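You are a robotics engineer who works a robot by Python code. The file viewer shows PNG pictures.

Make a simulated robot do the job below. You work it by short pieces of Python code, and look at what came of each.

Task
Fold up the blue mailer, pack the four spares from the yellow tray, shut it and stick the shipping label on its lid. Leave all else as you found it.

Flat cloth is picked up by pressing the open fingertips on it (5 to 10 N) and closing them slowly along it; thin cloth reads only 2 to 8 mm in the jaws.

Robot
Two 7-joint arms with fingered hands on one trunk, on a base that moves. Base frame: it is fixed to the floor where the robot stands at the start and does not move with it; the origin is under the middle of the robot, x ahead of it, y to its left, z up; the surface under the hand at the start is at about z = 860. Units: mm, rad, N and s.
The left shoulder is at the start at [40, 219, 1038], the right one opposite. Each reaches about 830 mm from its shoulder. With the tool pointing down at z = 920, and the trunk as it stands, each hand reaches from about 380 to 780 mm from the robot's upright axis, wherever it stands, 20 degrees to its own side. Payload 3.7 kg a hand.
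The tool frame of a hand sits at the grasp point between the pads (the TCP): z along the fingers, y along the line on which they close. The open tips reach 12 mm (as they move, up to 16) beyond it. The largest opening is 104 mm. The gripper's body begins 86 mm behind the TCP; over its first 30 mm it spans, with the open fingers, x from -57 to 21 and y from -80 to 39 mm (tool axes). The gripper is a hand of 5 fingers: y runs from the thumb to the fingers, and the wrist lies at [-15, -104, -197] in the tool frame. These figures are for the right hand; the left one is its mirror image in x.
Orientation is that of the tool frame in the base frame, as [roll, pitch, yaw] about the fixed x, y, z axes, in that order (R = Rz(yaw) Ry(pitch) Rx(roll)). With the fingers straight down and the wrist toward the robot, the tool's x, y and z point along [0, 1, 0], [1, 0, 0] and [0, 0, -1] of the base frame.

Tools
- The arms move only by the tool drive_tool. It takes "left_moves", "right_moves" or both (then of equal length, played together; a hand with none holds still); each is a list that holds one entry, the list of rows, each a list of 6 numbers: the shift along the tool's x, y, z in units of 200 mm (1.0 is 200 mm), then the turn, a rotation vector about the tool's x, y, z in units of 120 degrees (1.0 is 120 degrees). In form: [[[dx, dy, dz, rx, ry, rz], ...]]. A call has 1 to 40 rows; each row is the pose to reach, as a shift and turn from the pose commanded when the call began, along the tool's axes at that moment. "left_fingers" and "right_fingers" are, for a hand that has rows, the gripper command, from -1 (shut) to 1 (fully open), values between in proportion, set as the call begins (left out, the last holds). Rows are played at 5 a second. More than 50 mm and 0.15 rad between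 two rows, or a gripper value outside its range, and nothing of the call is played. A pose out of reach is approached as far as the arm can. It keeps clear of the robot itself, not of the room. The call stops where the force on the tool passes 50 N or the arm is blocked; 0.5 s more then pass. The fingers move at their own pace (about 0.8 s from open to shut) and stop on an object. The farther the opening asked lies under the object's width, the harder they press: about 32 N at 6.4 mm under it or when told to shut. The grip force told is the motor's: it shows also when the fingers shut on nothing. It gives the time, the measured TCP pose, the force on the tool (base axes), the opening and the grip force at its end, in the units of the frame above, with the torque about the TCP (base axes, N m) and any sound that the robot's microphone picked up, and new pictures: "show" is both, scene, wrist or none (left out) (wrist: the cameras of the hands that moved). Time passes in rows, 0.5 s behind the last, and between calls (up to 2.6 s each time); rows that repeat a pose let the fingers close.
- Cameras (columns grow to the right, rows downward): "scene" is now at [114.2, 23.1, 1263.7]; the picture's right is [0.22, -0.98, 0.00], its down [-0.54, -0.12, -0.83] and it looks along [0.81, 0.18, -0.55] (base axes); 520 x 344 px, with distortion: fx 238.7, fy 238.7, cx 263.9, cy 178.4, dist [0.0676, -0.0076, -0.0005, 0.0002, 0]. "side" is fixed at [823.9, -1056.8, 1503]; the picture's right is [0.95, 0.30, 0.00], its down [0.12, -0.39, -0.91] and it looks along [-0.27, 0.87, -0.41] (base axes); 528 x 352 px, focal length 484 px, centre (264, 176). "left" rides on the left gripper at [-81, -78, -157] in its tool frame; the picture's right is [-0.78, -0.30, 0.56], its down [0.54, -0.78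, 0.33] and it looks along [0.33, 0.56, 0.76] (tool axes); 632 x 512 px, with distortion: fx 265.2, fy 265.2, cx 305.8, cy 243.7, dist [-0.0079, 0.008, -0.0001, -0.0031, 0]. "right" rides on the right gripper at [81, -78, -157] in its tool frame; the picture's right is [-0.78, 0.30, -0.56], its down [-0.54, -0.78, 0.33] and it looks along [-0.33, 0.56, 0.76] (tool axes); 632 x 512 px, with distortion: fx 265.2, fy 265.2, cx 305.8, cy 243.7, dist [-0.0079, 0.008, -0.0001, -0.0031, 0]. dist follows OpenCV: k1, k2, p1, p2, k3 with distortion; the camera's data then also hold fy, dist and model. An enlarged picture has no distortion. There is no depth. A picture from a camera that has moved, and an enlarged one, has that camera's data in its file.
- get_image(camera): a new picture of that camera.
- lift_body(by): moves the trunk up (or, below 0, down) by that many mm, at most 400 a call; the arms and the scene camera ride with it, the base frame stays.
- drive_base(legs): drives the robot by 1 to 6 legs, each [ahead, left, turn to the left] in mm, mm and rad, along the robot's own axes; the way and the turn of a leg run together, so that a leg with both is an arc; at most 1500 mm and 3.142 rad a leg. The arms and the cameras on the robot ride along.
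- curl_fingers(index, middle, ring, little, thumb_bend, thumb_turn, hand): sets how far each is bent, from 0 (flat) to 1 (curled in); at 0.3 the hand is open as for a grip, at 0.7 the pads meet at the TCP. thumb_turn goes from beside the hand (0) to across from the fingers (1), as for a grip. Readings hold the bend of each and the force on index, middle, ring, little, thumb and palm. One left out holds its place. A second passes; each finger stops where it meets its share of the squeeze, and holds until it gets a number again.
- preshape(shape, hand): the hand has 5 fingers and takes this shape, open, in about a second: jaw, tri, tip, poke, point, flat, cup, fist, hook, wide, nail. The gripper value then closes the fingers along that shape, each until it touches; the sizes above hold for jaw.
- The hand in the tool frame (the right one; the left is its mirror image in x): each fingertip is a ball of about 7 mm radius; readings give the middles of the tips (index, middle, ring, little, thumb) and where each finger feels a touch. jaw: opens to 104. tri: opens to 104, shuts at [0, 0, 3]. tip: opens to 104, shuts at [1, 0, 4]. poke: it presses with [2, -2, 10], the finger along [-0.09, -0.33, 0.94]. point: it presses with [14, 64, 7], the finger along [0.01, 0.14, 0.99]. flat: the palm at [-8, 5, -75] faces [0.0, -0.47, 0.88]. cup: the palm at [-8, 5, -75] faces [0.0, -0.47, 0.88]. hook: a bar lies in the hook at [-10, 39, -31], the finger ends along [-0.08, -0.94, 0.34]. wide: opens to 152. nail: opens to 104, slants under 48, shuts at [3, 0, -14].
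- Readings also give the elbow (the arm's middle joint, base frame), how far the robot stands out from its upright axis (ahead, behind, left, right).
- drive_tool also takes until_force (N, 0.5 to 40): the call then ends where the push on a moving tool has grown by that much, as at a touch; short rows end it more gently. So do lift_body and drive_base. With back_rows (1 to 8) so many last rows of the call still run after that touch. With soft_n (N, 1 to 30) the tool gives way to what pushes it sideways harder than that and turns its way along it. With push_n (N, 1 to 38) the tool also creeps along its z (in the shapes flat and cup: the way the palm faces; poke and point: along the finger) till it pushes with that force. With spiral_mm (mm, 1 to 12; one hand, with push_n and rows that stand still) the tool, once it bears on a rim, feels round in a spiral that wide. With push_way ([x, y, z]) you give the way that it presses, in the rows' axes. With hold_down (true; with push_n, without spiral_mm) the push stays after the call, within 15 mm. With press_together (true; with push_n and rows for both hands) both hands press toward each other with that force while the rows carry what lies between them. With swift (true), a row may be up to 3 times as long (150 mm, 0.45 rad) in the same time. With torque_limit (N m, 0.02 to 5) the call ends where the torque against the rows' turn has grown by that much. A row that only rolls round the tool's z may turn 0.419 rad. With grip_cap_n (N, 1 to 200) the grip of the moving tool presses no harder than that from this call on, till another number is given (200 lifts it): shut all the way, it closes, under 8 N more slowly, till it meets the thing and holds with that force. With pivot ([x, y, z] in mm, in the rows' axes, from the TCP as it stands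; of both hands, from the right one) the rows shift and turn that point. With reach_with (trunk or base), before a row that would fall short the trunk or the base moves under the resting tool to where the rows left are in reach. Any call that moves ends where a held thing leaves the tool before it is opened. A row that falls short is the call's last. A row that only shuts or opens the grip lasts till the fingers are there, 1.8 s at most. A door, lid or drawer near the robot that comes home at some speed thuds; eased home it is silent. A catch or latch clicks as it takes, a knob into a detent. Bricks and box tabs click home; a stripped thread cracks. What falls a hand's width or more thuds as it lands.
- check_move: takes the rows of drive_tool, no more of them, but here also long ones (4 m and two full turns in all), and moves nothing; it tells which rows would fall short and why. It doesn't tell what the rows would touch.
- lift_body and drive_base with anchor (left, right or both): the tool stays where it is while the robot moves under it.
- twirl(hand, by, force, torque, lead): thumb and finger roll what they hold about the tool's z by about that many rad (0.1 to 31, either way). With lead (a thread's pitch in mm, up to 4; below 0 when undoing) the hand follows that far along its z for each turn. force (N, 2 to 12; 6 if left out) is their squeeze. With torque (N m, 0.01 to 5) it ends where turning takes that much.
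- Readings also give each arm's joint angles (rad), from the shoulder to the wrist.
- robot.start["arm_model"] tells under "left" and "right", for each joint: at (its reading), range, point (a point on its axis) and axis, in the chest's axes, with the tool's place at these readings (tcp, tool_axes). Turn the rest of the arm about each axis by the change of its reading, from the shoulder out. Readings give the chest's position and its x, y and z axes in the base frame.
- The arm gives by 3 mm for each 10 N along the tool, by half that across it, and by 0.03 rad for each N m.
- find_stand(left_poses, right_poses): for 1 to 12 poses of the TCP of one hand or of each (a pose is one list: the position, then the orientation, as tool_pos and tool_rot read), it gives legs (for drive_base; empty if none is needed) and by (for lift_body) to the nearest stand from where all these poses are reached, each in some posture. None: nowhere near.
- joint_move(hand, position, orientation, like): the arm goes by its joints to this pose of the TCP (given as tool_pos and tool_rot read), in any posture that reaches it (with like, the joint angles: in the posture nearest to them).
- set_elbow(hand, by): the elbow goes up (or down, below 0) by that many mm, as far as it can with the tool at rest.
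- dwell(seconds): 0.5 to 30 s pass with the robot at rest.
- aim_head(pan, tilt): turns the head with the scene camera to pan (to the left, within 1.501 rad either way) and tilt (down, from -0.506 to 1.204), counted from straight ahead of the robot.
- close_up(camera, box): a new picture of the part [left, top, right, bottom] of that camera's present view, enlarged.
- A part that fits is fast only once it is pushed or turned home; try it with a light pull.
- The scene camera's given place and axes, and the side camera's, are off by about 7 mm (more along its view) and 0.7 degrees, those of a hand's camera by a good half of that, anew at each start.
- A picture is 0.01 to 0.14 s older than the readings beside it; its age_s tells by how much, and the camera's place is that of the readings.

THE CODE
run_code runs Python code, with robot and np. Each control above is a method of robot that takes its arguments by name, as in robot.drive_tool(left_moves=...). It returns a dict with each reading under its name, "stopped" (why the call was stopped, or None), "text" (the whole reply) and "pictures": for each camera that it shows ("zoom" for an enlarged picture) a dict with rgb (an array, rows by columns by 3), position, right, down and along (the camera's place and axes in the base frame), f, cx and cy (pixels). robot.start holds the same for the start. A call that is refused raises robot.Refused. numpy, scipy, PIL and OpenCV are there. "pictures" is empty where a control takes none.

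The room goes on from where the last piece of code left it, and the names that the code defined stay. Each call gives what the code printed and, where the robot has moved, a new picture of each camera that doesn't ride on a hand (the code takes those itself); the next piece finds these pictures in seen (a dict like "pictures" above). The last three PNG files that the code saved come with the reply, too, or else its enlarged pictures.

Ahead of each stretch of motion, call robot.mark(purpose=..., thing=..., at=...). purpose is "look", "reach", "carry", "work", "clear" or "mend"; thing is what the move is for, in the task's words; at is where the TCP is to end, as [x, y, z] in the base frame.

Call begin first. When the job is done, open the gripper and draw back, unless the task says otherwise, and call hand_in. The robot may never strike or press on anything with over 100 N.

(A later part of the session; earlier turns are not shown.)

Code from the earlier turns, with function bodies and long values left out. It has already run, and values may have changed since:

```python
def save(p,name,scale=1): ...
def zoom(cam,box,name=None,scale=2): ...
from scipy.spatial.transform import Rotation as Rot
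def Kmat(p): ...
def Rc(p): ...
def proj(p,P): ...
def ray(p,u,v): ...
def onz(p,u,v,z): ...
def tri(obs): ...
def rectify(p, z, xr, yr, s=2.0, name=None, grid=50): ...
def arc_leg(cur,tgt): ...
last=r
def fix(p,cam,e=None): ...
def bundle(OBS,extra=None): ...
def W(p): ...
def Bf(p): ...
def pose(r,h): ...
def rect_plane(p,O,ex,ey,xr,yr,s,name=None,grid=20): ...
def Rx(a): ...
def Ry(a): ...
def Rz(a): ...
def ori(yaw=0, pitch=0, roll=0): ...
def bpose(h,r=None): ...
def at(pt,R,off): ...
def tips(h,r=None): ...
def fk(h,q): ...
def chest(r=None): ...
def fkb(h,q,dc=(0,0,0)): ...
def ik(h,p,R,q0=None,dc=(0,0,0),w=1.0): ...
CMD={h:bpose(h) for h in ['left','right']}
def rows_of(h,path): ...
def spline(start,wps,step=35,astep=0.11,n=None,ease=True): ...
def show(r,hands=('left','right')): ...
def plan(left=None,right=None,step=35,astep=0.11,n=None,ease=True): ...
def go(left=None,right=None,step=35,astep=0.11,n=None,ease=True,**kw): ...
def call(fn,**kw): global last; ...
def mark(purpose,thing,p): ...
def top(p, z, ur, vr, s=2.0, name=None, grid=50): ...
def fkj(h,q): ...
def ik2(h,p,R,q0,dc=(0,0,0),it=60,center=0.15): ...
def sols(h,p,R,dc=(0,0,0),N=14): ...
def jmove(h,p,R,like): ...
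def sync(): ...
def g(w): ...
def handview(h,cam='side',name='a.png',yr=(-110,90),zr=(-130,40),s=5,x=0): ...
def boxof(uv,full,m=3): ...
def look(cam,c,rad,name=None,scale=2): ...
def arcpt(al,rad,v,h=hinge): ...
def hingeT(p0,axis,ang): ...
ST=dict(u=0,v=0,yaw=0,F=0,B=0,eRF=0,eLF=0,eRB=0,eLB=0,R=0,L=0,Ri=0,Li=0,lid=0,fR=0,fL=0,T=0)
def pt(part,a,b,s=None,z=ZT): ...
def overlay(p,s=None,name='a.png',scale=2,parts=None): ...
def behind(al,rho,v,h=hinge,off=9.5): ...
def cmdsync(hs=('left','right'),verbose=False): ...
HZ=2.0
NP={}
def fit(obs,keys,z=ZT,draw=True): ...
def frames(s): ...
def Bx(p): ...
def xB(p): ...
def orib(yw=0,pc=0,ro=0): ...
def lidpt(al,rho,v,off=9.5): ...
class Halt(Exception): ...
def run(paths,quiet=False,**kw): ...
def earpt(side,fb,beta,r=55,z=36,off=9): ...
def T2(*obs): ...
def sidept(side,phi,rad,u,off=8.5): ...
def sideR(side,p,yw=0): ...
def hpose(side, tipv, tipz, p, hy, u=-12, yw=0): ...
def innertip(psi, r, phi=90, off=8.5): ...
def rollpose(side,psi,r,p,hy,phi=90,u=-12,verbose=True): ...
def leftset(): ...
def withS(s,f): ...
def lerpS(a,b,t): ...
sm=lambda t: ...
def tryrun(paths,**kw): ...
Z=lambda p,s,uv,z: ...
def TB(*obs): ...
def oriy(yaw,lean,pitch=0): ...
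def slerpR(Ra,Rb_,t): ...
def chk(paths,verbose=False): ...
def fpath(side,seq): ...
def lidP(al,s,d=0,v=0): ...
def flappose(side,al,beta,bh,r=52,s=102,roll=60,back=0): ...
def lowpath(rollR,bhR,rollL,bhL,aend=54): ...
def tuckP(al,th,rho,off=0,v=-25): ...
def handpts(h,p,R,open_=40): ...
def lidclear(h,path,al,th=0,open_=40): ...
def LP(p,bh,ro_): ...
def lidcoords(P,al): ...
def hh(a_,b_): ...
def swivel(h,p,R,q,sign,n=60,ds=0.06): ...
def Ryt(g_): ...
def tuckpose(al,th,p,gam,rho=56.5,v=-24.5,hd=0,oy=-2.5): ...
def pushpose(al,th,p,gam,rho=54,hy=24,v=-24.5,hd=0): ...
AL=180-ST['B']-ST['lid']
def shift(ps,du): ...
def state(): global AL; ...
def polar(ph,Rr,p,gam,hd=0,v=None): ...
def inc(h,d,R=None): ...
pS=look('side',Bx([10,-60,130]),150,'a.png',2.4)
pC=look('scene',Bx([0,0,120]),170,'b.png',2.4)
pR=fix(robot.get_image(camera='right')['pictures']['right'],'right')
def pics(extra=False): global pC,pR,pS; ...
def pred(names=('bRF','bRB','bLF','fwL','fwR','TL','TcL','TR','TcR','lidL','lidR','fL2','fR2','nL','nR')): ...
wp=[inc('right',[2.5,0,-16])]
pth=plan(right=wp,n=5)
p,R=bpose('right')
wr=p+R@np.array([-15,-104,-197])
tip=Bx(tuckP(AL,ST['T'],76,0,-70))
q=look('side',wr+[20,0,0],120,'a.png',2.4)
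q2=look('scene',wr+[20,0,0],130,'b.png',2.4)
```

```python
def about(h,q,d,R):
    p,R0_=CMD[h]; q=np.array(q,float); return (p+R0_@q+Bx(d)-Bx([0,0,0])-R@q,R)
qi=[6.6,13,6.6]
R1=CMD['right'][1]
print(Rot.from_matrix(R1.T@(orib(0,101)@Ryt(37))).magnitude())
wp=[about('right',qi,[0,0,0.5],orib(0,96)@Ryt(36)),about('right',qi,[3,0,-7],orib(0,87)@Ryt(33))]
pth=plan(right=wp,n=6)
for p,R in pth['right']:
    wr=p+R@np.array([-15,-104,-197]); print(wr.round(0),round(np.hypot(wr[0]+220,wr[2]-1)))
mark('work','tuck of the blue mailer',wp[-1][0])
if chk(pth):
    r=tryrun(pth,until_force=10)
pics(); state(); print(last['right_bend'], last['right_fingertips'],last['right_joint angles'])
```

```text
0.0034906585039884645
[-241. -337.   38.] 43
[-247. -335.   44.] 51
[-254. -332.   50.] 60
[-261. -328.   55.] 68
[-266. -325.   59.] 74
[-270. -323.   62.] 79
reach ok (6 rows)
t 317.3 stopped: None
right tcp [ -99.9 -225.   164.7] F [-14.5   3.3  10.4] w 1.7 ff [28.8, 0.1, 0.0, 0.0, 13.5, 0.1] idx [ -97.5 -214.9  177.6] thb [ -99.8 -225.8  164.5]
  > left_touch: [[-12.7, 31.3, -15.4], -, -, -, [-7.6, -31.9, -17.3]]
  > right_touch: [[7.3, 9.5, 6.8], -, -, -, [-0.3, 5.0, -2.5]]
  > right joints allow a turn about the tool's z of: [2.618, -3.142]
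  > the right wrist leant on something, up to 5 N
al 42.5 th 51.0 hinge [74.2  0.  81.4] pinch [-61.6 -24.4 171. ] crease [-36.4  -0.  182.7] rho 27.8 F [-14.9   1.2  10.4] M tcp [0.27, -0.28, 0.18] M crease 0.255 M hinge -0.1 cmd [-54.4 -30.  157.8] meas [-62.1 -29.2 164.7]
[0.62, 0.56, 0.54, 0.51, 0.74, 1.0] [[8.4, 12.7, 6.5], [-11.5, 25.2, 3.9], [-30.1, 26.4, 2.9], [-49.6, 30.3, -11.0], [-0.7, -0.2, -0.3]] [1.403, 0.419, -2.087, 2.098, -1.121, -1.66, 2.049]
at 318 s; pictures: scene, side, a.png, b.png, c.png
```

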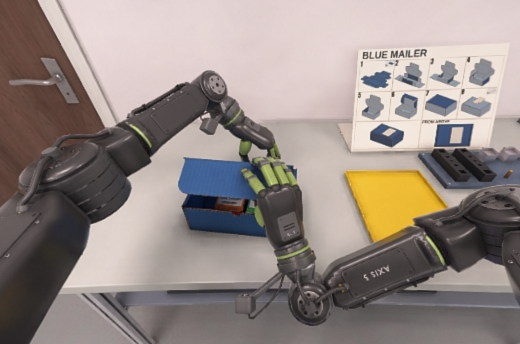

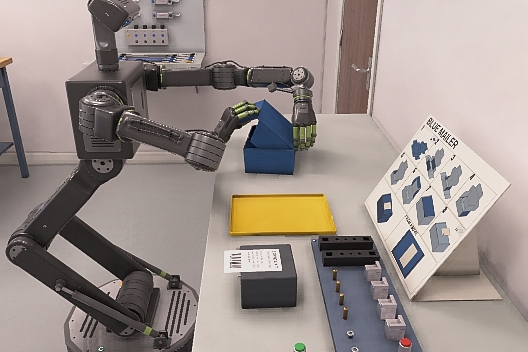

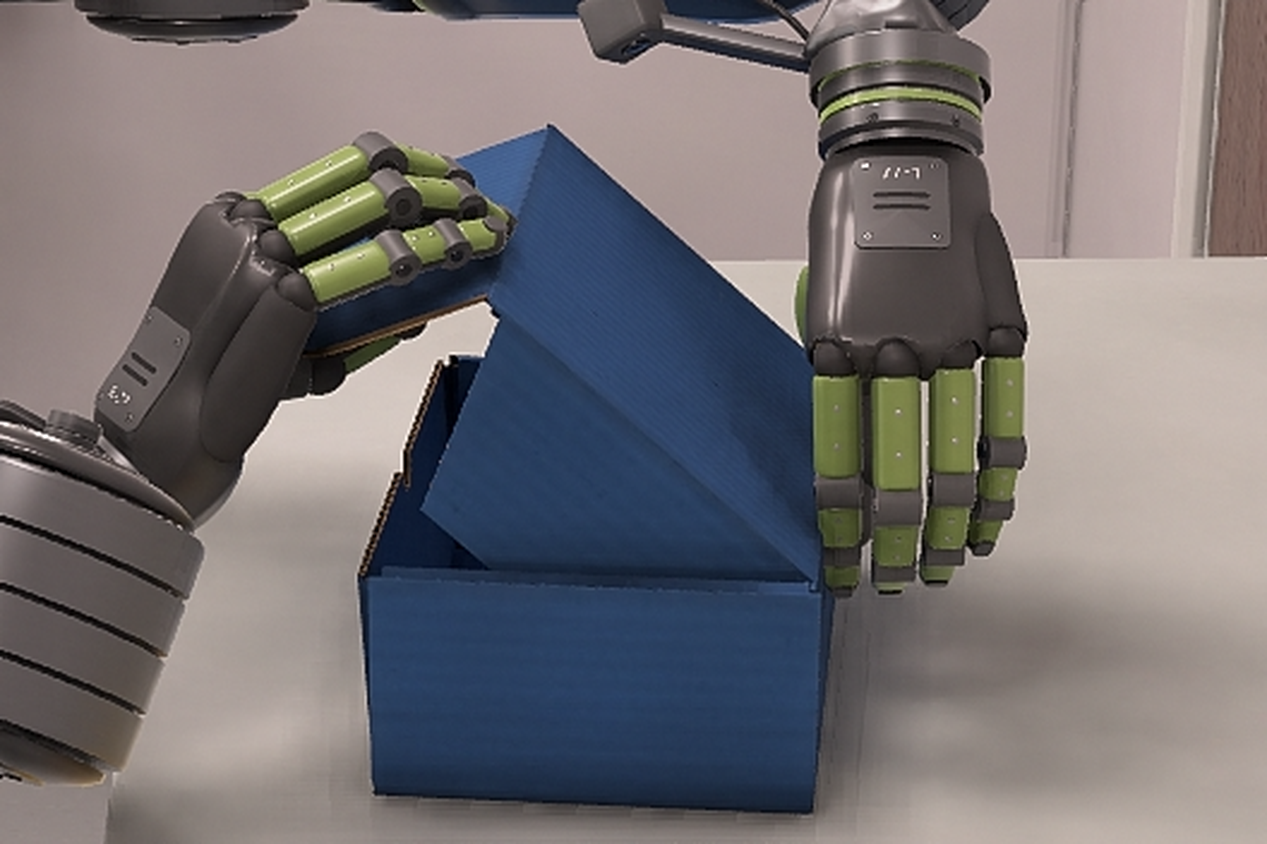

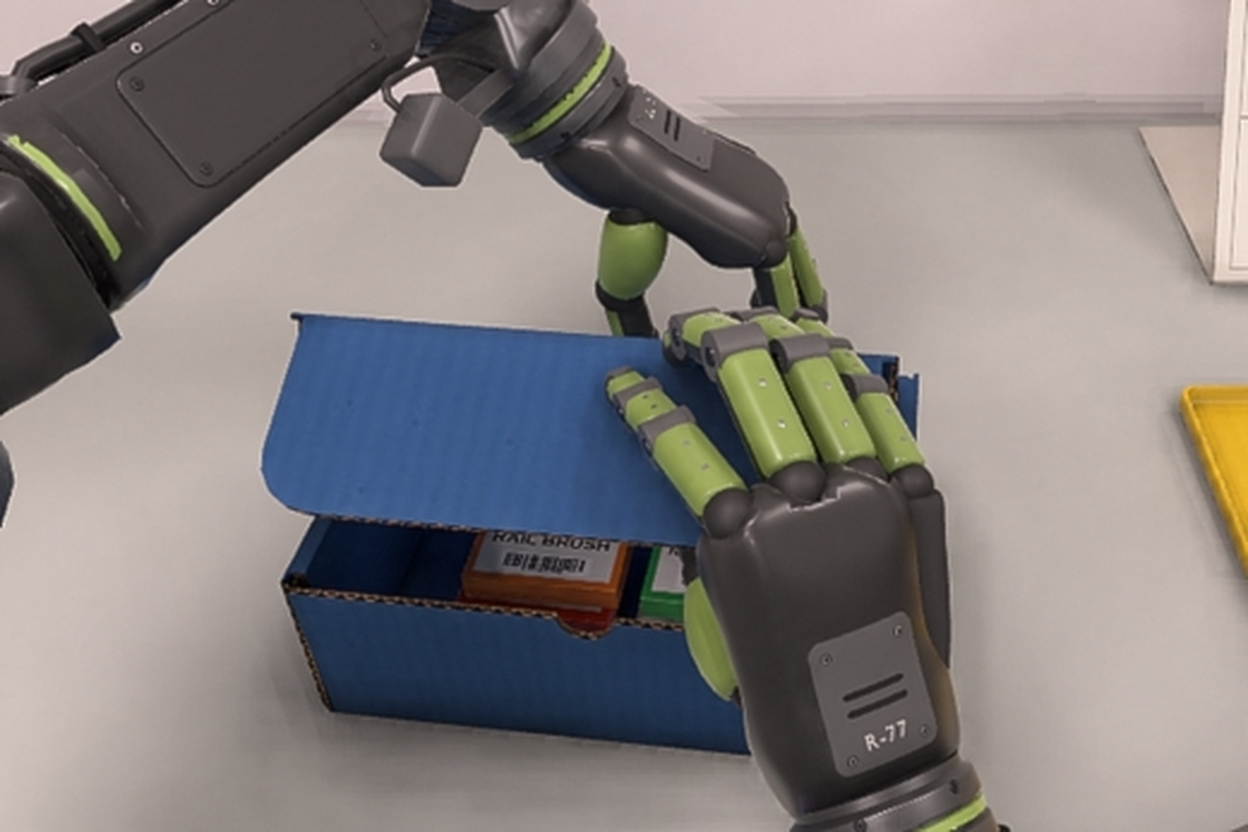

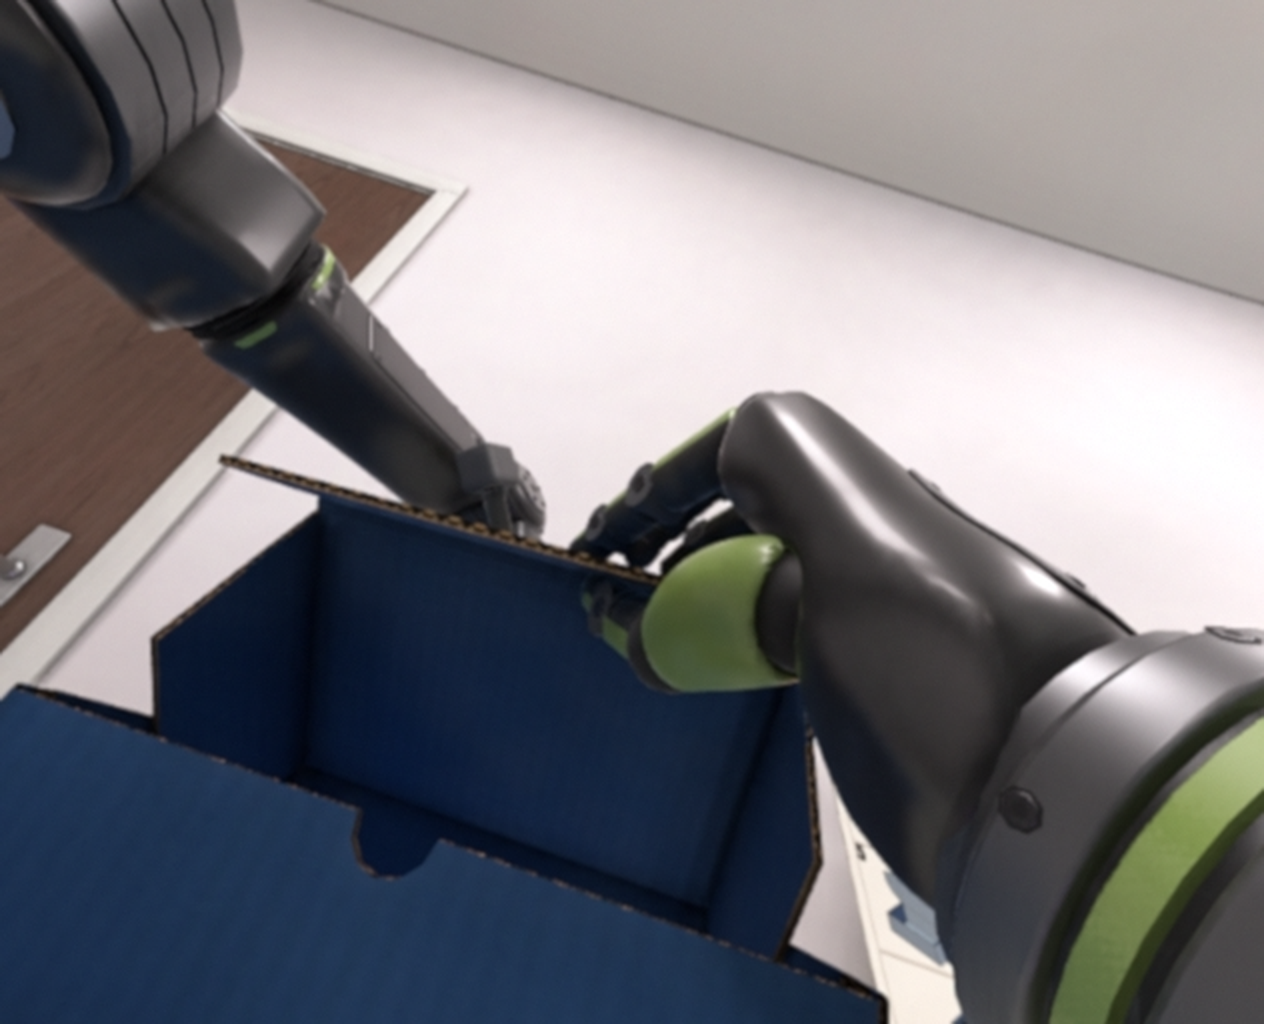

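```python
fit([(pS,2.4,{'bRF':(373,792),'bRB':(812,811),'lidL':(550,126),'fwL':(440,362),'fwR':(361,576),'fR2':(422,509),'lidR':(490,299)}),
     (pC,2.4,{'bLF':(331,708),'fwL':(285,588),'lidL':(296,316),'TL':(303,513),'TcL':(272,495),'lidR':(896,357)}),
     (pR,2,{'TL':(238,460),'lidL':(321,497),'nL':(357,806),'nR':(438,839),'fL2':(154,638),'fR2':(820,860),'fwL':(19,686),'fwR':(884,1000)})],['u','v','yaw','lid','T'],z=HZ)
state()
p,R=bpose('right')
print('tuck tip in tool',[ (R.T@(Bx(tuckP(AL,ST['T'],76,0,v))-p)).round(0) for v in (-25,-50,-70,-90)])
print([xB(t).round(1) for t in tips('right')])
```

```text
{'u': -34.3, 'v': -204.3, 'yaw': -8.0, 'lid': 45.3, 'T': 63.9} rms mm 1.16 max 3.5
al 41.6 th 63.9 hinge [74.2  0.  81.4] pinch [-61.5 -24.8 171. ] crease [-38.   0. 181.] rho 25.6 F [-14.9   1.2  10.4] M tcp [0.27, -0.28, 0.18] M crease 0.212 M hinge -0.101 cmd [-54.3 -30.4 157.8] meas [-62.  -29.6 164.7]
tuck tip in tool [array([ 28., -14., -34.]), array([  8., -13., -48.]), array([ -9., -13., -59.]), array([-25., -12., -71.])]
[array([-61.1, -19.3, 177.6]), array([-51.8, -37.5, 189.5]), array([-42.1, -53.4, 190.2]), array([-42.5, -77.4, 193.6]), array([-61.9, -30.4, 164.5])]
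at 318 s; pictures: none, as the robot has not moved
```

```python
mark('work','tuck of the blue mailer',bpose('right')[0])
r=call('curl_fingers',thumb_bend=0.3,hand='right')
pics(); state(); show(last,('right',)); print(last['right_bend'], last['right_fingertips'])
print([xB(t).round(1) for t in tips('right')])
```

```text
al 41.6 th 63.9 hinge [74.2  0.  81.4] pinch [-53.5 -30.2 141.8] crease [-38.   0. 181.] rho 42.1 F [-3.3 -0.7  3.9] M tcp [0.01, -0.03, 0.0] M crease 0.108 M hinge 0.215 cmd [-54.3 -30.4 157.8] meas [-56.8 -31.5 160.5]
t 318.8 stopped: None
right tcp [ -95.  -227.6  160.5] F [-3.4 -0.3  3.9] w 63.5 ff [3.7, 0.1, 0.0, 0.1, 0.0, 1.9] idx [ -91.7 -217.   179.3] thb [ -91.3 -236.4  104.3]
  > left_mean force: [8.28, 1.79, -0.29]
  > left_touch: [[-13.8, 30.7, -14.6], -, -, -, [-8.3, -32.5, -17.4]]
  > right_mean force: [-8.06, -2.02, 6.52]
  > right_touch: [[8.4, 13.3, 8.1], -, -, -, -]
[0.57, 0.56, 0.54, 0.51, 0.23, 1.0] [[8.6, 18.8, 7.0], [-11.7, 24.0, 3.7], [-31.1, 26.7, 2.8], [-49.6, 30.3, -11.0], [-10.9, -55.9, 0.9]]
[array([-55.1, -20.6, 179.3]), array([-46.5, -39.4, 184.1]), array([-36.5, -56.1, 186.4]), array([-37.7, -79.2, 189.9]), array([-51.9, -39.7, 104.3])]
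at 319 s; pictures: scene, side, a.png, b.png, c.png
```

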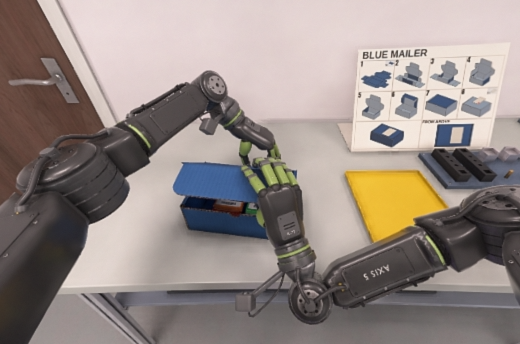

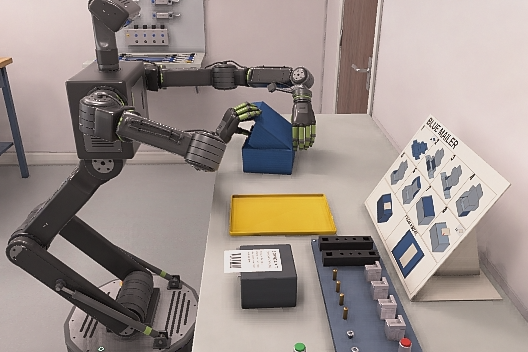

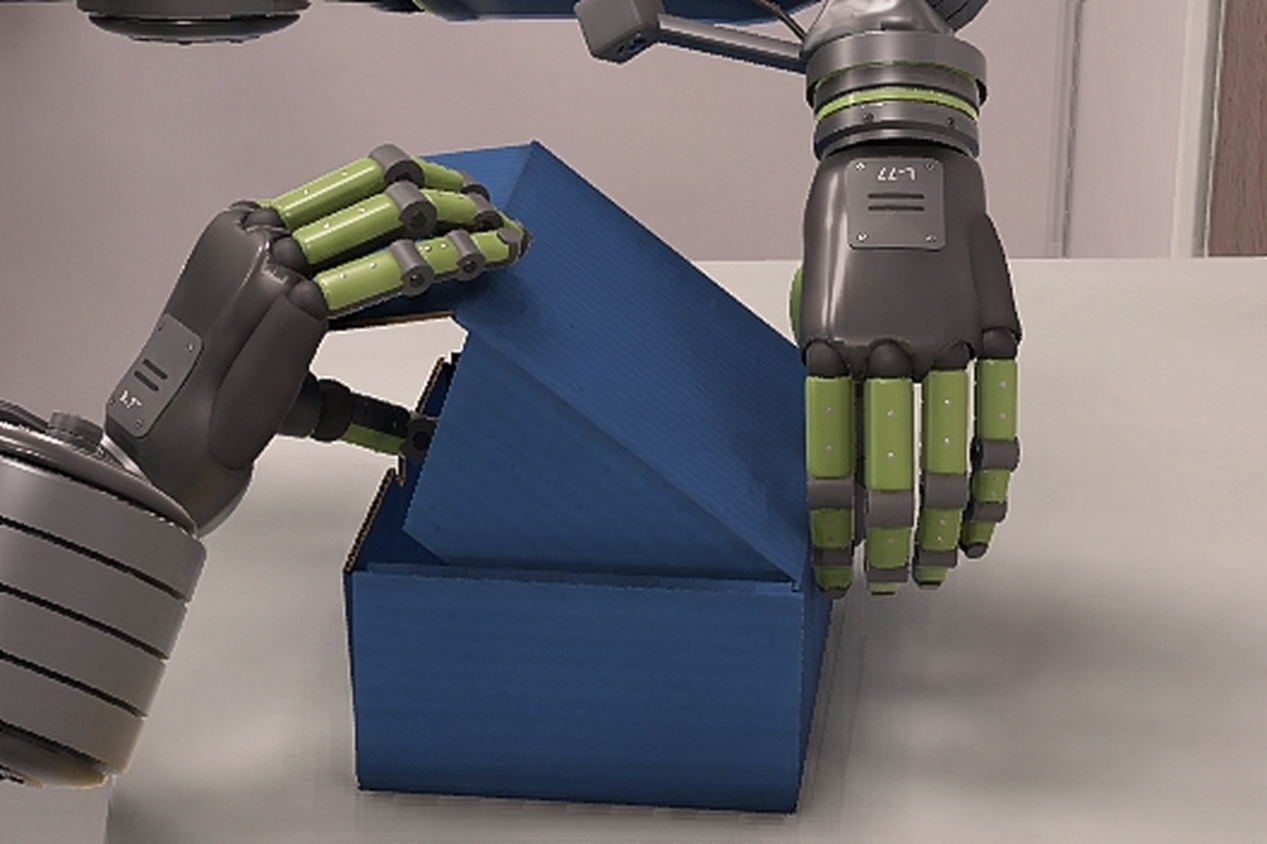

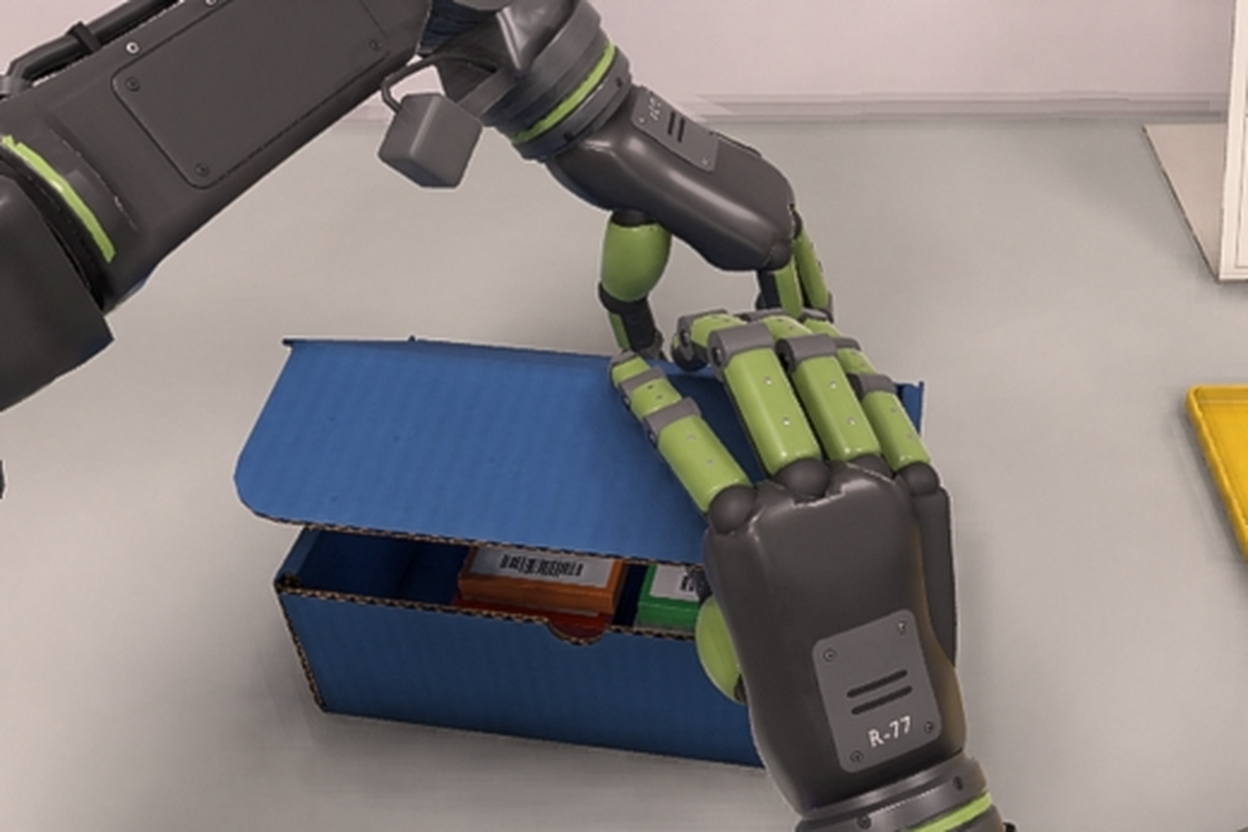

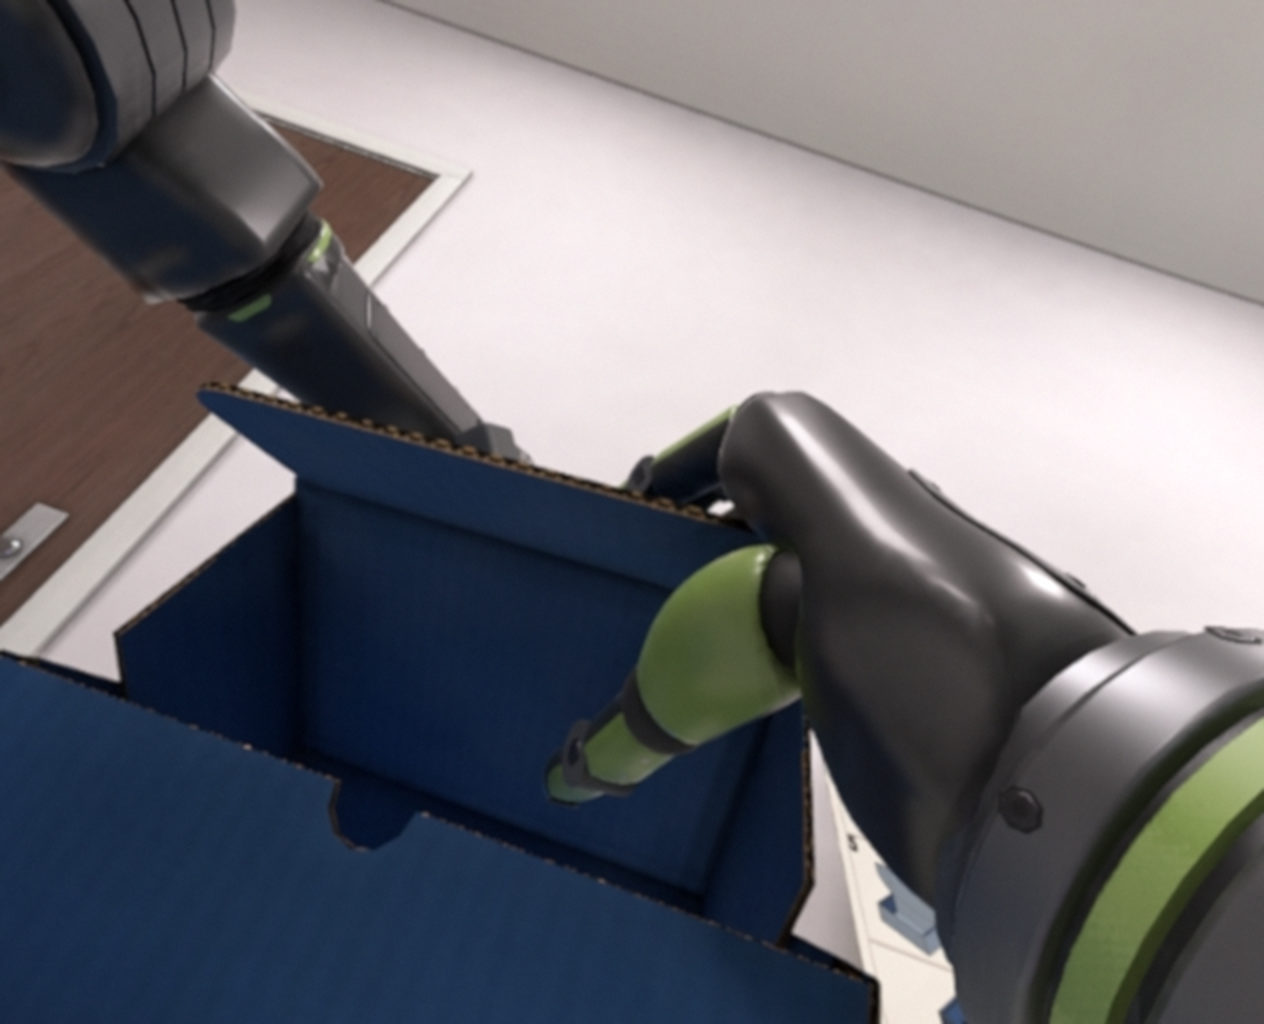

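```python
fit([(pS,2.4,{'bRF':(357,787),'bRB':(796,811),'lidL':(535,142),'fwL':(442,360),'fwR':(345,572),'fR2':(403,528),'lidR':(456,318)}),
     (pC,2.4,{'bLF':(324,709),'fwL':(277,591),'lidL':(287,341),'TL':(272,518),'TcL':(240,498)}),
     (pR,2,{'TL':(212,385),'lidL':(298,478),'nL':(337,779),'nR':(418,812),'fL2':(115,636),'fR2':(811,877),'fwR':(877,982)})],['u','v','yaw','lid','T'],z=HZ)
state()
print([xB(t).round(1) for t in tips('right')])
print([xB(t).round(1) for t in tips('left')])
print([ (j['range']) for j in robot.start['arm_model']['right']['joints']] if 'joints' in robot.start['arm_model']['right'] else robot.start['arm_model']['right'])
```

```text
{'u': -36.9, 'v': -202.7, 'yaw': -9.5, 'lid': 48.9, 'T': 48.5} rms mm 1.28 max 3.4
al 38.0 th 48.5 hinge [74.2 -0.  81.4] pinch [-49.9 -32.7 141.8] crease [-44.   -0.  173.7] rho 32.4 F [-3.3 -0.8  3.9] M tcp [0.01, -0.03, 0.0] M crease 0.046 M hinge 0.203 cmd [-50.7 -33.  157.8] meas [-53.2 -34.1 160.5]
[array([-51.7, -23.2, 179.3]), array([-42.6, -41.8, 184.1]), array([-32.2, -58.2, 186.4]), array([-32.8, -81.3, 189.9]), array([-48.1, -42.2, 104.3])]
[array([ 84.4, -44.5,  62.4]), array([101.2, -42.3,  63.1]), array([117.1, -40.6,  66.7]), array([133.2, -40.6,  80. ]), array([84.5,  1.3, 64.1])]
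{'at': [2.03261, 0.34069, -1.11963, 1.94953, -1.59506, 1.99334, -1.57725], 'range': [[-1.15192, 2.96706], [-0.40143, 2.56563], [-2.56563, 2.56563], [0.03491, 2.51327], [-2.86234, 2.86234], [-2.00713, 2.00713], [-3.00197, 3.00197]], 'point': [[39.2, -152.4, 0.4], [39.2, -220.9, 0.2], [119.5, -252.7, 40.2], [308.3, -310.1, 144.0], [301.8, -224.7, 186.9], [253.5, -43.3, 253.2], [286.6, -43.2, 209.3]], 'axis': [[0.0, -1.0, -0.0017], [0.4461, 0.0015, -0.895], [0.8435, -0.3349, 0.4199], [-0.5319, -0.4122, 0.7397], [-0.2425, 0.9111, 0.3333], [-0.7982, 0.0078, -0.6023], [0.6023, 0.0022, -0.7982]], 'slides': [False, False, False, False, False, False, False], 'tcp': [358.1, -27.8, 56.1], 'tool_axes': [[-0.0002, 1.0, 0.0026], [1.0, 0.0002, 0.0006], [0.0006, 0.0026, -1.0]]}
at 319 s; pictures: none, as the robot has not moved
```

```python
def ipose(I,p,gam,hd=0,hy=10):
    R=orib(hd,p)@Ryt(gam); return (Bx(I)-R@np.array([6,hy,4]),R)
def arcI(al,th,rho,v=-14,off=8.3): return tuckP(al,th,rho,off,v)
for p_,gam,hd in [(42,0,0),(42,8,0),(42,0,12),(42,15,0),(50,10,0)]:
    wp=[ipose([-100,-18,192],66,(33+gam)/2,hd/2),ipose([-123,-14,198],p_,gam,hd),ipose(arcI(38,38,68),p_,gam,hd),ipose(arcI(38,70,65),p_,gam,hd),ipose(arcI(34,100,61),p_,gam,hd),ipose(arcI(26,104,60),p_,gam,hd),ipose([-60,-14,90],p_,gam,hd)]
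    pth=plan(right=wp,step=30,astep=0.12)
    print(p_,gam,hd,end=' '); chk(pth)
    q=np.array(last['right_joint angles']); out=[]
    for P,R in wp:
        q,e,el,mg=ik2('right',P,R,q); out.append((round(e,1),round(mg,2)))
    print(out,q.round(2),el.round(0))
```

```text
42 0 0 right hand would fall short: row 9 (row 9: the arm would meet the robot's body; short by 7.0 mm and 0.105 rad; another posture of the arm reaches the last pose; with reach_with the robot looks for a place from which the rows are in reach)
right fingertips at the last pose, as now bent (base frame): [[339.0, 393.0, 953.0], [344.0, 373.0, 958.0], [348.0, 354.0, 960.0], [346.0, 334.0, 972.0], [283.0, 363.0, 905.0]]
[(np.float64(0.0), np.float64(0.21)), (np.float64(8.7), np.float64(0.04)), (np.float64(0.0), np.float64(0.04)), (np.float64(0.0), np.float64(0.04)), (np.float64(0.0), np.float64(0.1)), (np.float64(0.0), np.float64(0.14)), (np.float64(0.0), np.float64(0.16))] [ 0.3 -0.2 -1.   2.  -1.1 -1.5  0.7] [-414. -380.  -41.]
42 8 0 reach ok (14 rows)
[(np.float64(0.0), np.float64(0.18)), (np.float64(0.0), np.float64(0.04)), (np.float64(0.0), np.float64(0.04)), (np.float64(0.0), np.float64(0.08)), (np.float64(0.0), np.float64(0.18)), (np.float64(0.0), np.float64(0.22)), (np.float64(0.0), np.float64(0.24))] [ 0.3 -0.2 -1.   2.1 -0.9 -1.5  0.8] [-413. -406.  -47.]
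42 0 12 reach ok (14 rows)
[(np.float64(0.0), np.float64(0.15)), (np.float64(0.0), np.float64(0.04)), (np.float64(0.0), np.float64(0.04)), (np.float64(0.0), np.float64(0.13)), (np.float64(0.0), np.float64(0.23)), (np.float64(0.0), np.float64(0.28)), (np.float64(0.0), np.float64(0.3))] [ 0.3 -0.1 -0.9  2.2 -0.8 -1.4  0.6] [-401. -425.  -46.]
42 15 0 reach ok (13 rows)
[(np.float64(0.0), np.float64(0.16)), (np.float64(0.0), np.float64(0.04)), (np.float64(0.0), np.float64(0.07)), (np.float64(0.0), np.float64(0.16)), (np.float64(0.0), np.float64(0.26)), (np.float64(0.0), np.float64(0.29)), (np.float64(0.0), np.float64(0.32))] [ 0.3 -0.1 -0.9  2.2 -0.8 -1.4  0.8] [-410. -432.  -51.]
50 10 0 reach ok (13 rows)
[(np.float64(0.0), np.float64(0.17)), (np.float64(0.0), np.float64(0.04)), (np.float64(0.0), np.float64(0.1)), (np.float64(0.0), np.float64(0.18)), (np.float64(0.0), np.float64(0.27)), (np.float64(0.0), np.float64(0.31)), (np.float64(0.0), np.float64(0.32))] [ 0.2 -0.1 -1.   2.1 -1.  -1.3  0.9] [-427. -431.  -56.]
at 319 s; pictures: scene, side
```

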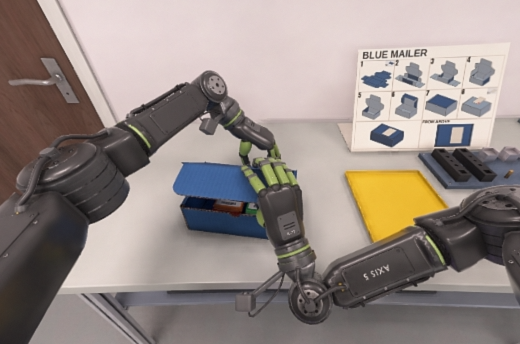

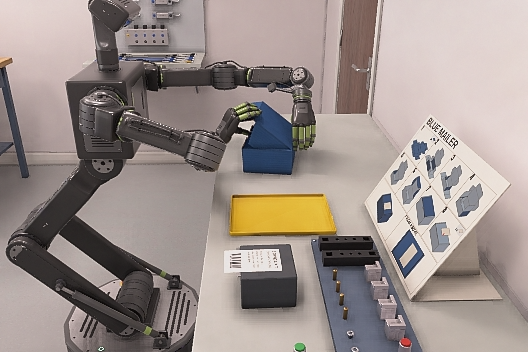

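```python
wp=[ipose([-72,-22,178],76,26,3,hy=9),ipose([-100,-14,192],60,13,9,hy=9),ipose([-124,-6,198],44,0,14,hy=9)]
pth=plan(right=wp,step=25,astep=0.115)
print(lidclear('right',pth['right'],38,40,56))
print([xB(p+R@np.array([0,-35,2])).round(0).tolist() for p,R in pth['right']])
mark('mend','tuck of the blue mailer',wp[-1][0])
if chk(pth):
    r=tryrun(pth,right_fingers=g(56))
pics(); state(); print(last['right_joint angles'],Bf(np.array(last['right_elbow'])))
print([xB(t).round(1) for t in tips('right')])
```

```text
[(14, 2), (18, 2), (22, 2), (20, 4), (12, 4), (13, 4), (19, 4), (26, 4), (33, 4)]
[[-62.0, -31.0, 127.0], [-74.0, -30.0, 132.0], [-87.0, -28.0, 138.0], [-102.0, -27.0, 145.0], [-116.0, -25.0, 152.0], [-129.0, -23.0, 158.0], [-139.0, -22.0, 162.0], [-148.0, -21.0, 166.0], [-155.0, -20.0, 169.0]]
reach ok (9 rows)
t 321.2 stopped: None
right tcp [-167.9 -194.7  194. ] F [-0.1  0.4 -0.3] w 56.1 ff [0.1, 0.0, 0.1, 0.1, 0.0, 0.1] idx [-140.7 -186.1  215.4] thb [-191.6 -197.1  167. ]
  > right joints allow a turn about the tool's z of: [0.0, -5.061]
al 38.0 th 48.5 hinge [74.2 -0.  81.4] pinch [-129.3  -10.4  191.2] crease [-44.   -0.  173.7] rho 87.1 F [-0.1  0.4 -0.3] M tcp [0.0, 0.01, 0.0] M crease -0.019 M hinge -0.066 cmd [-131.5  -14.1  194.6] meas [-130.6  -13.7  194. ]
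[0.808, -0.197, -1.134, 2.33, -0.661, -2.016, 0.641] [-290.4 -392.2   38.2]
[array([-105.1,   -0.8,  215.4]), array([-101.1,  -18. ,  216.1]), array([-99.5, -33.7, 219.2]), array([-101.9,  -50.5,  229.8]), array([-153.5,  -20. ,  167. ])]
at 321 s; pictures: scene, side, a.png, b.png, c.png
```

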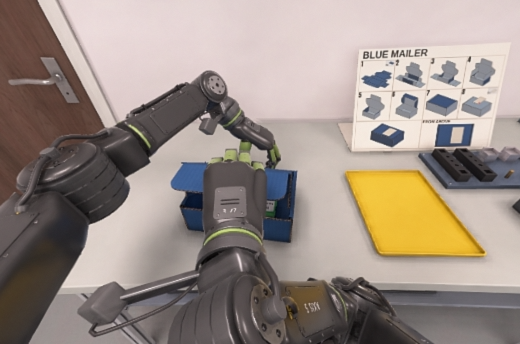

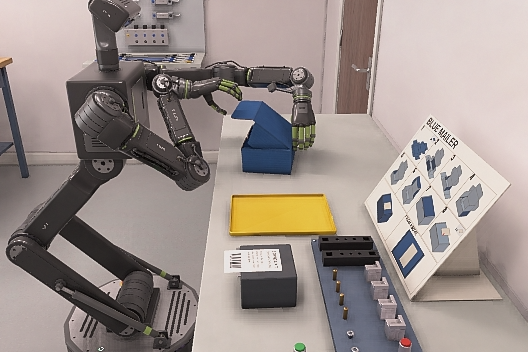

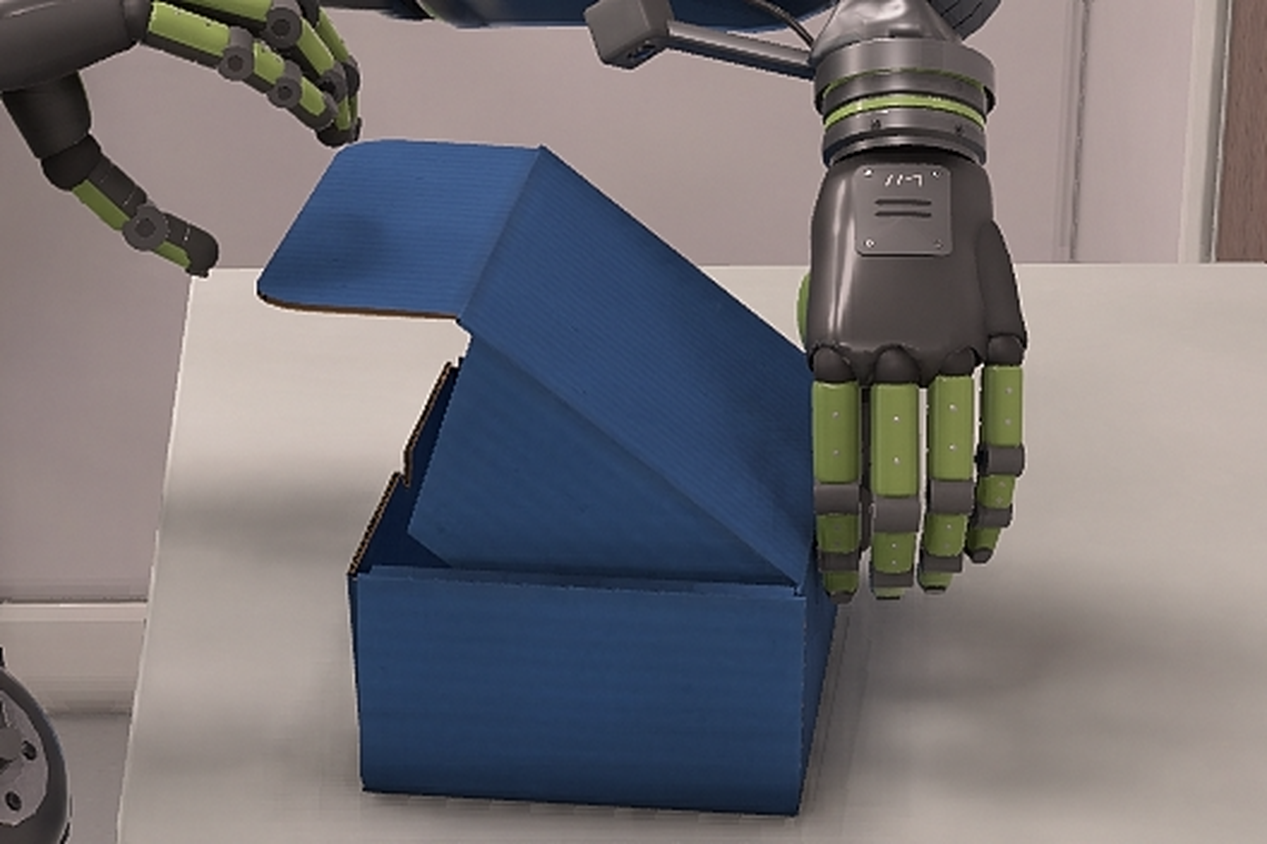

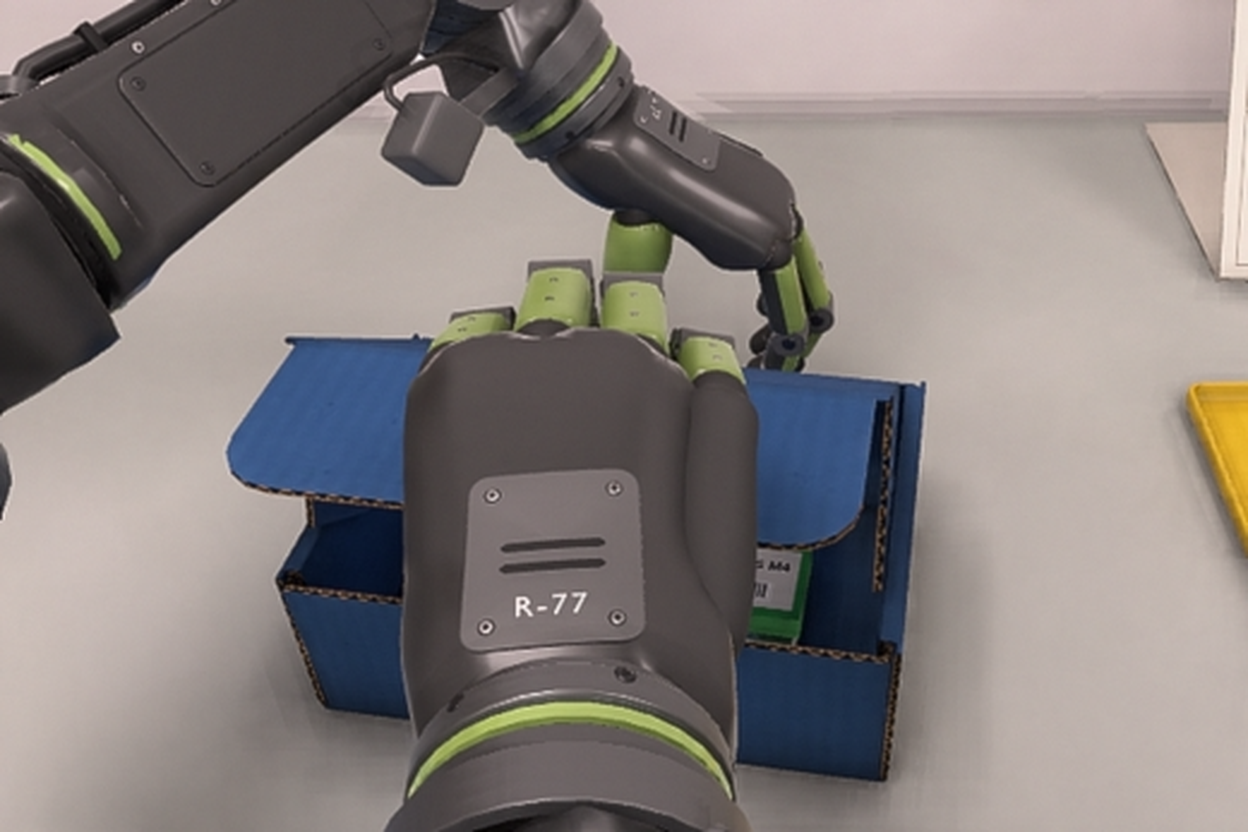

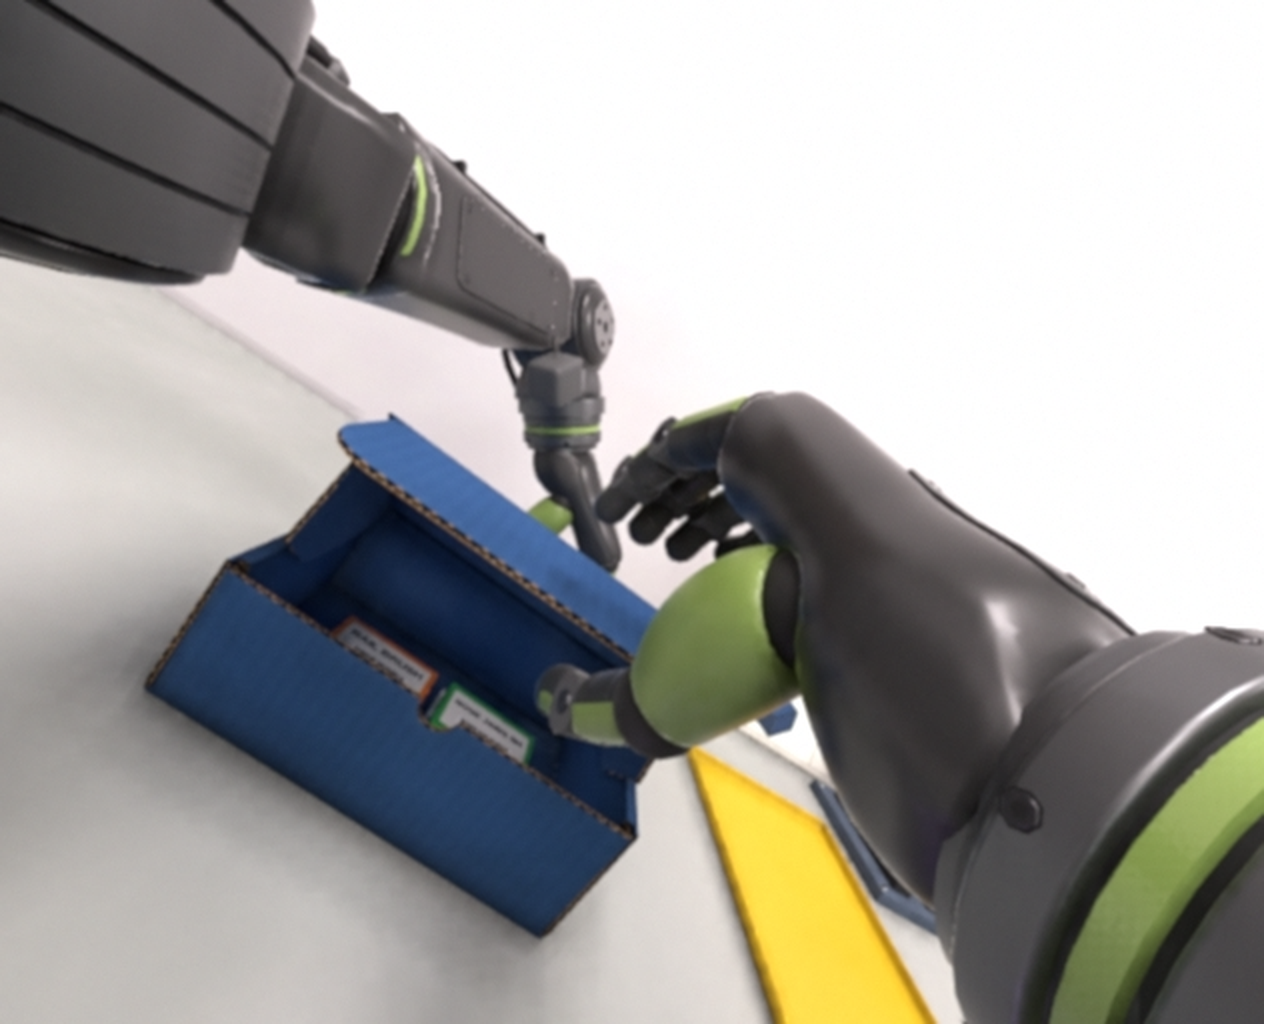

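```python
fit([(pS,2.4,{'bRF':(363,791),'bRB':(798,813),'lidL':(543,147),'fwL':(447,363),'fwR':(350,575),'fR2':(409,531),'lidR':(458,320),'TR':(258,290),'TcR':(268,304)}),
     (pC,2.4,{'bLF':(325,707),'fwL':(279,589),'lidL':(289,339),'TL':(262,489),'TcL':(230,473),'bRF':(884,779),'fwR':(897,659),'lidR':(892,401),'TR':(795,546),'fR2':(879,590)}),
     (pR,2,{'TL':(352,457),'lidL':(391,415),'fwL':(227,566),'fwR':(636,836),'bLF':(146,687),'bRF':(541,936)})],['u','v','yaw','lid','T'],z=HZ)
state(); pred()
def elb(h,path,center=0.0):
    q=np.array(last[h+'_joint angles']); out=[]
    for P,R in path:
        q,e,el,mg=ik2(h,P,R,q,center=center,it=25); out.append((el.round(0).tolist(),round(float(np.hypot(min(el[0]+220,0),max(el[2]-1,0)))),round(q[5],2),round(e,1)))
    return out
wp=[ipose(arcI(38,38,68,-6),44,0,14,9),ipose(arcI(38,70,66,-6),44,0,14,9),ipose(arcI(34,100,66,-6),44,0,14,9),ipose(arcI(26,104,64,-6),44,0,14,9),ipose([-60,-6,90],44,0,14,9)]
pth=plan(right=wp,step=15)
for c_ in (0,0.03,0.15):
    print(c_); 
    for o in elb('right',pth['right'],c_)[::2]: print('  ',o)
r=robot.check_move(right_moves=[rows_of('right',pth['right'])]); print(r.keys()); print(r['text'])
```

```text
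{'u': -38.3, 'v': -201.7, 'yaw': -9.0, 'lid': 48.9, 'T': 37.3} rms mm 1.65 max 4.6
al 38.0 th 37.3 hinge [74.2 -0.  81.4] pinch [-127.9  -10.1  191.2] crease [-44.    0.  173.7] rho 85.7 F [-0.1  0.4 -0.3] M tcp [0.0, 0.01, 0.0] M crease -0.018 M hinge -0.065 cmd [-130.1  -13.7  194.6] meas [-129.1  -13.3  194. ]
bRF [ -78. -116.    2.] S [365. 783.] C [878. 780.] R [540. 939.]
bRB [  78. -116.    2.] S [805. 809.] C [903. 507.] R [567. 743.]
bLF [-78. 116.   2.] S [459. 550.] C [329. 710.] R [146. 692.]
fwL [-80. 116.  81.] S [454. 364.] C [285. 587.] R [230. 569.]
fwR [ -80. -116.   81.] S [358. 576.] C [889. 657.] R [632. 838.]
TL [-120.   82.  175.] S [337. 154.] C [263. 491.] R [364. 463.]
TcL [-114.   95.  175.] S [357. 145.] C [230. 475.] R [340. 439.]
TR [-120.  -82.  175.] S [258. 285.] C [787. 547.] R [715. 716.]
TcR [-114.  -96.  175.] S [266. 298.] C [834. 539.] R [738. 726.]
lidL [-44. 107. 174.] S [543. 146.] C [288. 339.] R [392. 413.]
lidR [ -44. -107.  174.] S [463. 320.] C [890. 394.] R [724. 658.]
fL2 [-64. 108.  96.] S [492. 336.] C [311. 532.] R [283. 543.]
fR2 [ -64. -108.   96.] S [407. 532.] C [876. 594.] R [638. 786.]
nL [-80.  11.  81.] S [414. 453.] C [549. 618.] R [422. 697.]
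nR [-80. -11.  81.] S [404. 474.] C [608. 625.] R [461. 724.]
0
   ([-294.0, -396.0, 28.0], 79, np.float64(-1.97), np.float64(0.0))
   ([-302.0, -415.0, 15.0], 83, np.float64(-1.9), np.float64(0.0))
   ([-314.0, -437.0, 0.0], 94, np.float64(-1.82), np.float64(0.0))
   ([-322.0, -459.0, -9.0], 102, np.float64(-1.72), np.float64(0.0))
   ([-333.0, -475.0, -17.0], 113, np.float64(-1.66), np.float64(0.0))
   ([-326.0, -479.0, -12.0], 106, np.float64(-1.62), np.float64(0.0))
0.03
   ([-308.0, -387.0, 18.0], 90, np.float64(-1.92), np.float64(0.0))
   ([-342.0, -391.0, -10.0], 122, np.float64(-1.78), np.float64(0.0))
   ([-373.0, -403.0, -32.0], 153, np.float64(-1.64), np.float64(0.0))
   ([-390.0, -419.0, -44.0], 170, np.float64(-1.52), np.float64(0.0))
   ([-409.0, -432.0, -53.0], 189, np.float64(-1.43), np.float64(0.0))
   ([-398.0, -432.0, -49.0], 178, np.float64(-1.4), np.float64(0.0))
0.15
   ([-352.0, -361.0, -5.0], 132, np.float64(-1.79), np.float64(0.0))
   ([-385.0, -364.0, -26.0], 165, np.float64(-1.65), np.float64(0.0))
   ([-402.0, -385.0, -40.0], 182, np.float64(-1.55), np.float64(0.0))
   ([-406.0, -409.0, -48.0], 186, np.float64(-1.47), np.float64(0.0))
   ([-419.0, -425.0, -56.0], 199, np.float64(-1.4), np.float64(0.0))
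   ([-399.0, -431.0, -50.0], 179, np.float64(-1.4), np.float64(0.0))
dict_keys(['stopped', 'text', 'every row is in reach', 'right fingertips at the last pose, as now bent (base frame)', 'pictures'])
every row is in reach
right fingertips at the last pose, as now bent (base frame): [[344.0, 404.0, 967.0], [352.0, 389.0, 967.0], [356.0, 373.0, 970.0], [357.0, 356.0, 980.0], [301.0, 378.0, 918.0]]
at 321 s; pictures: scene, side
```

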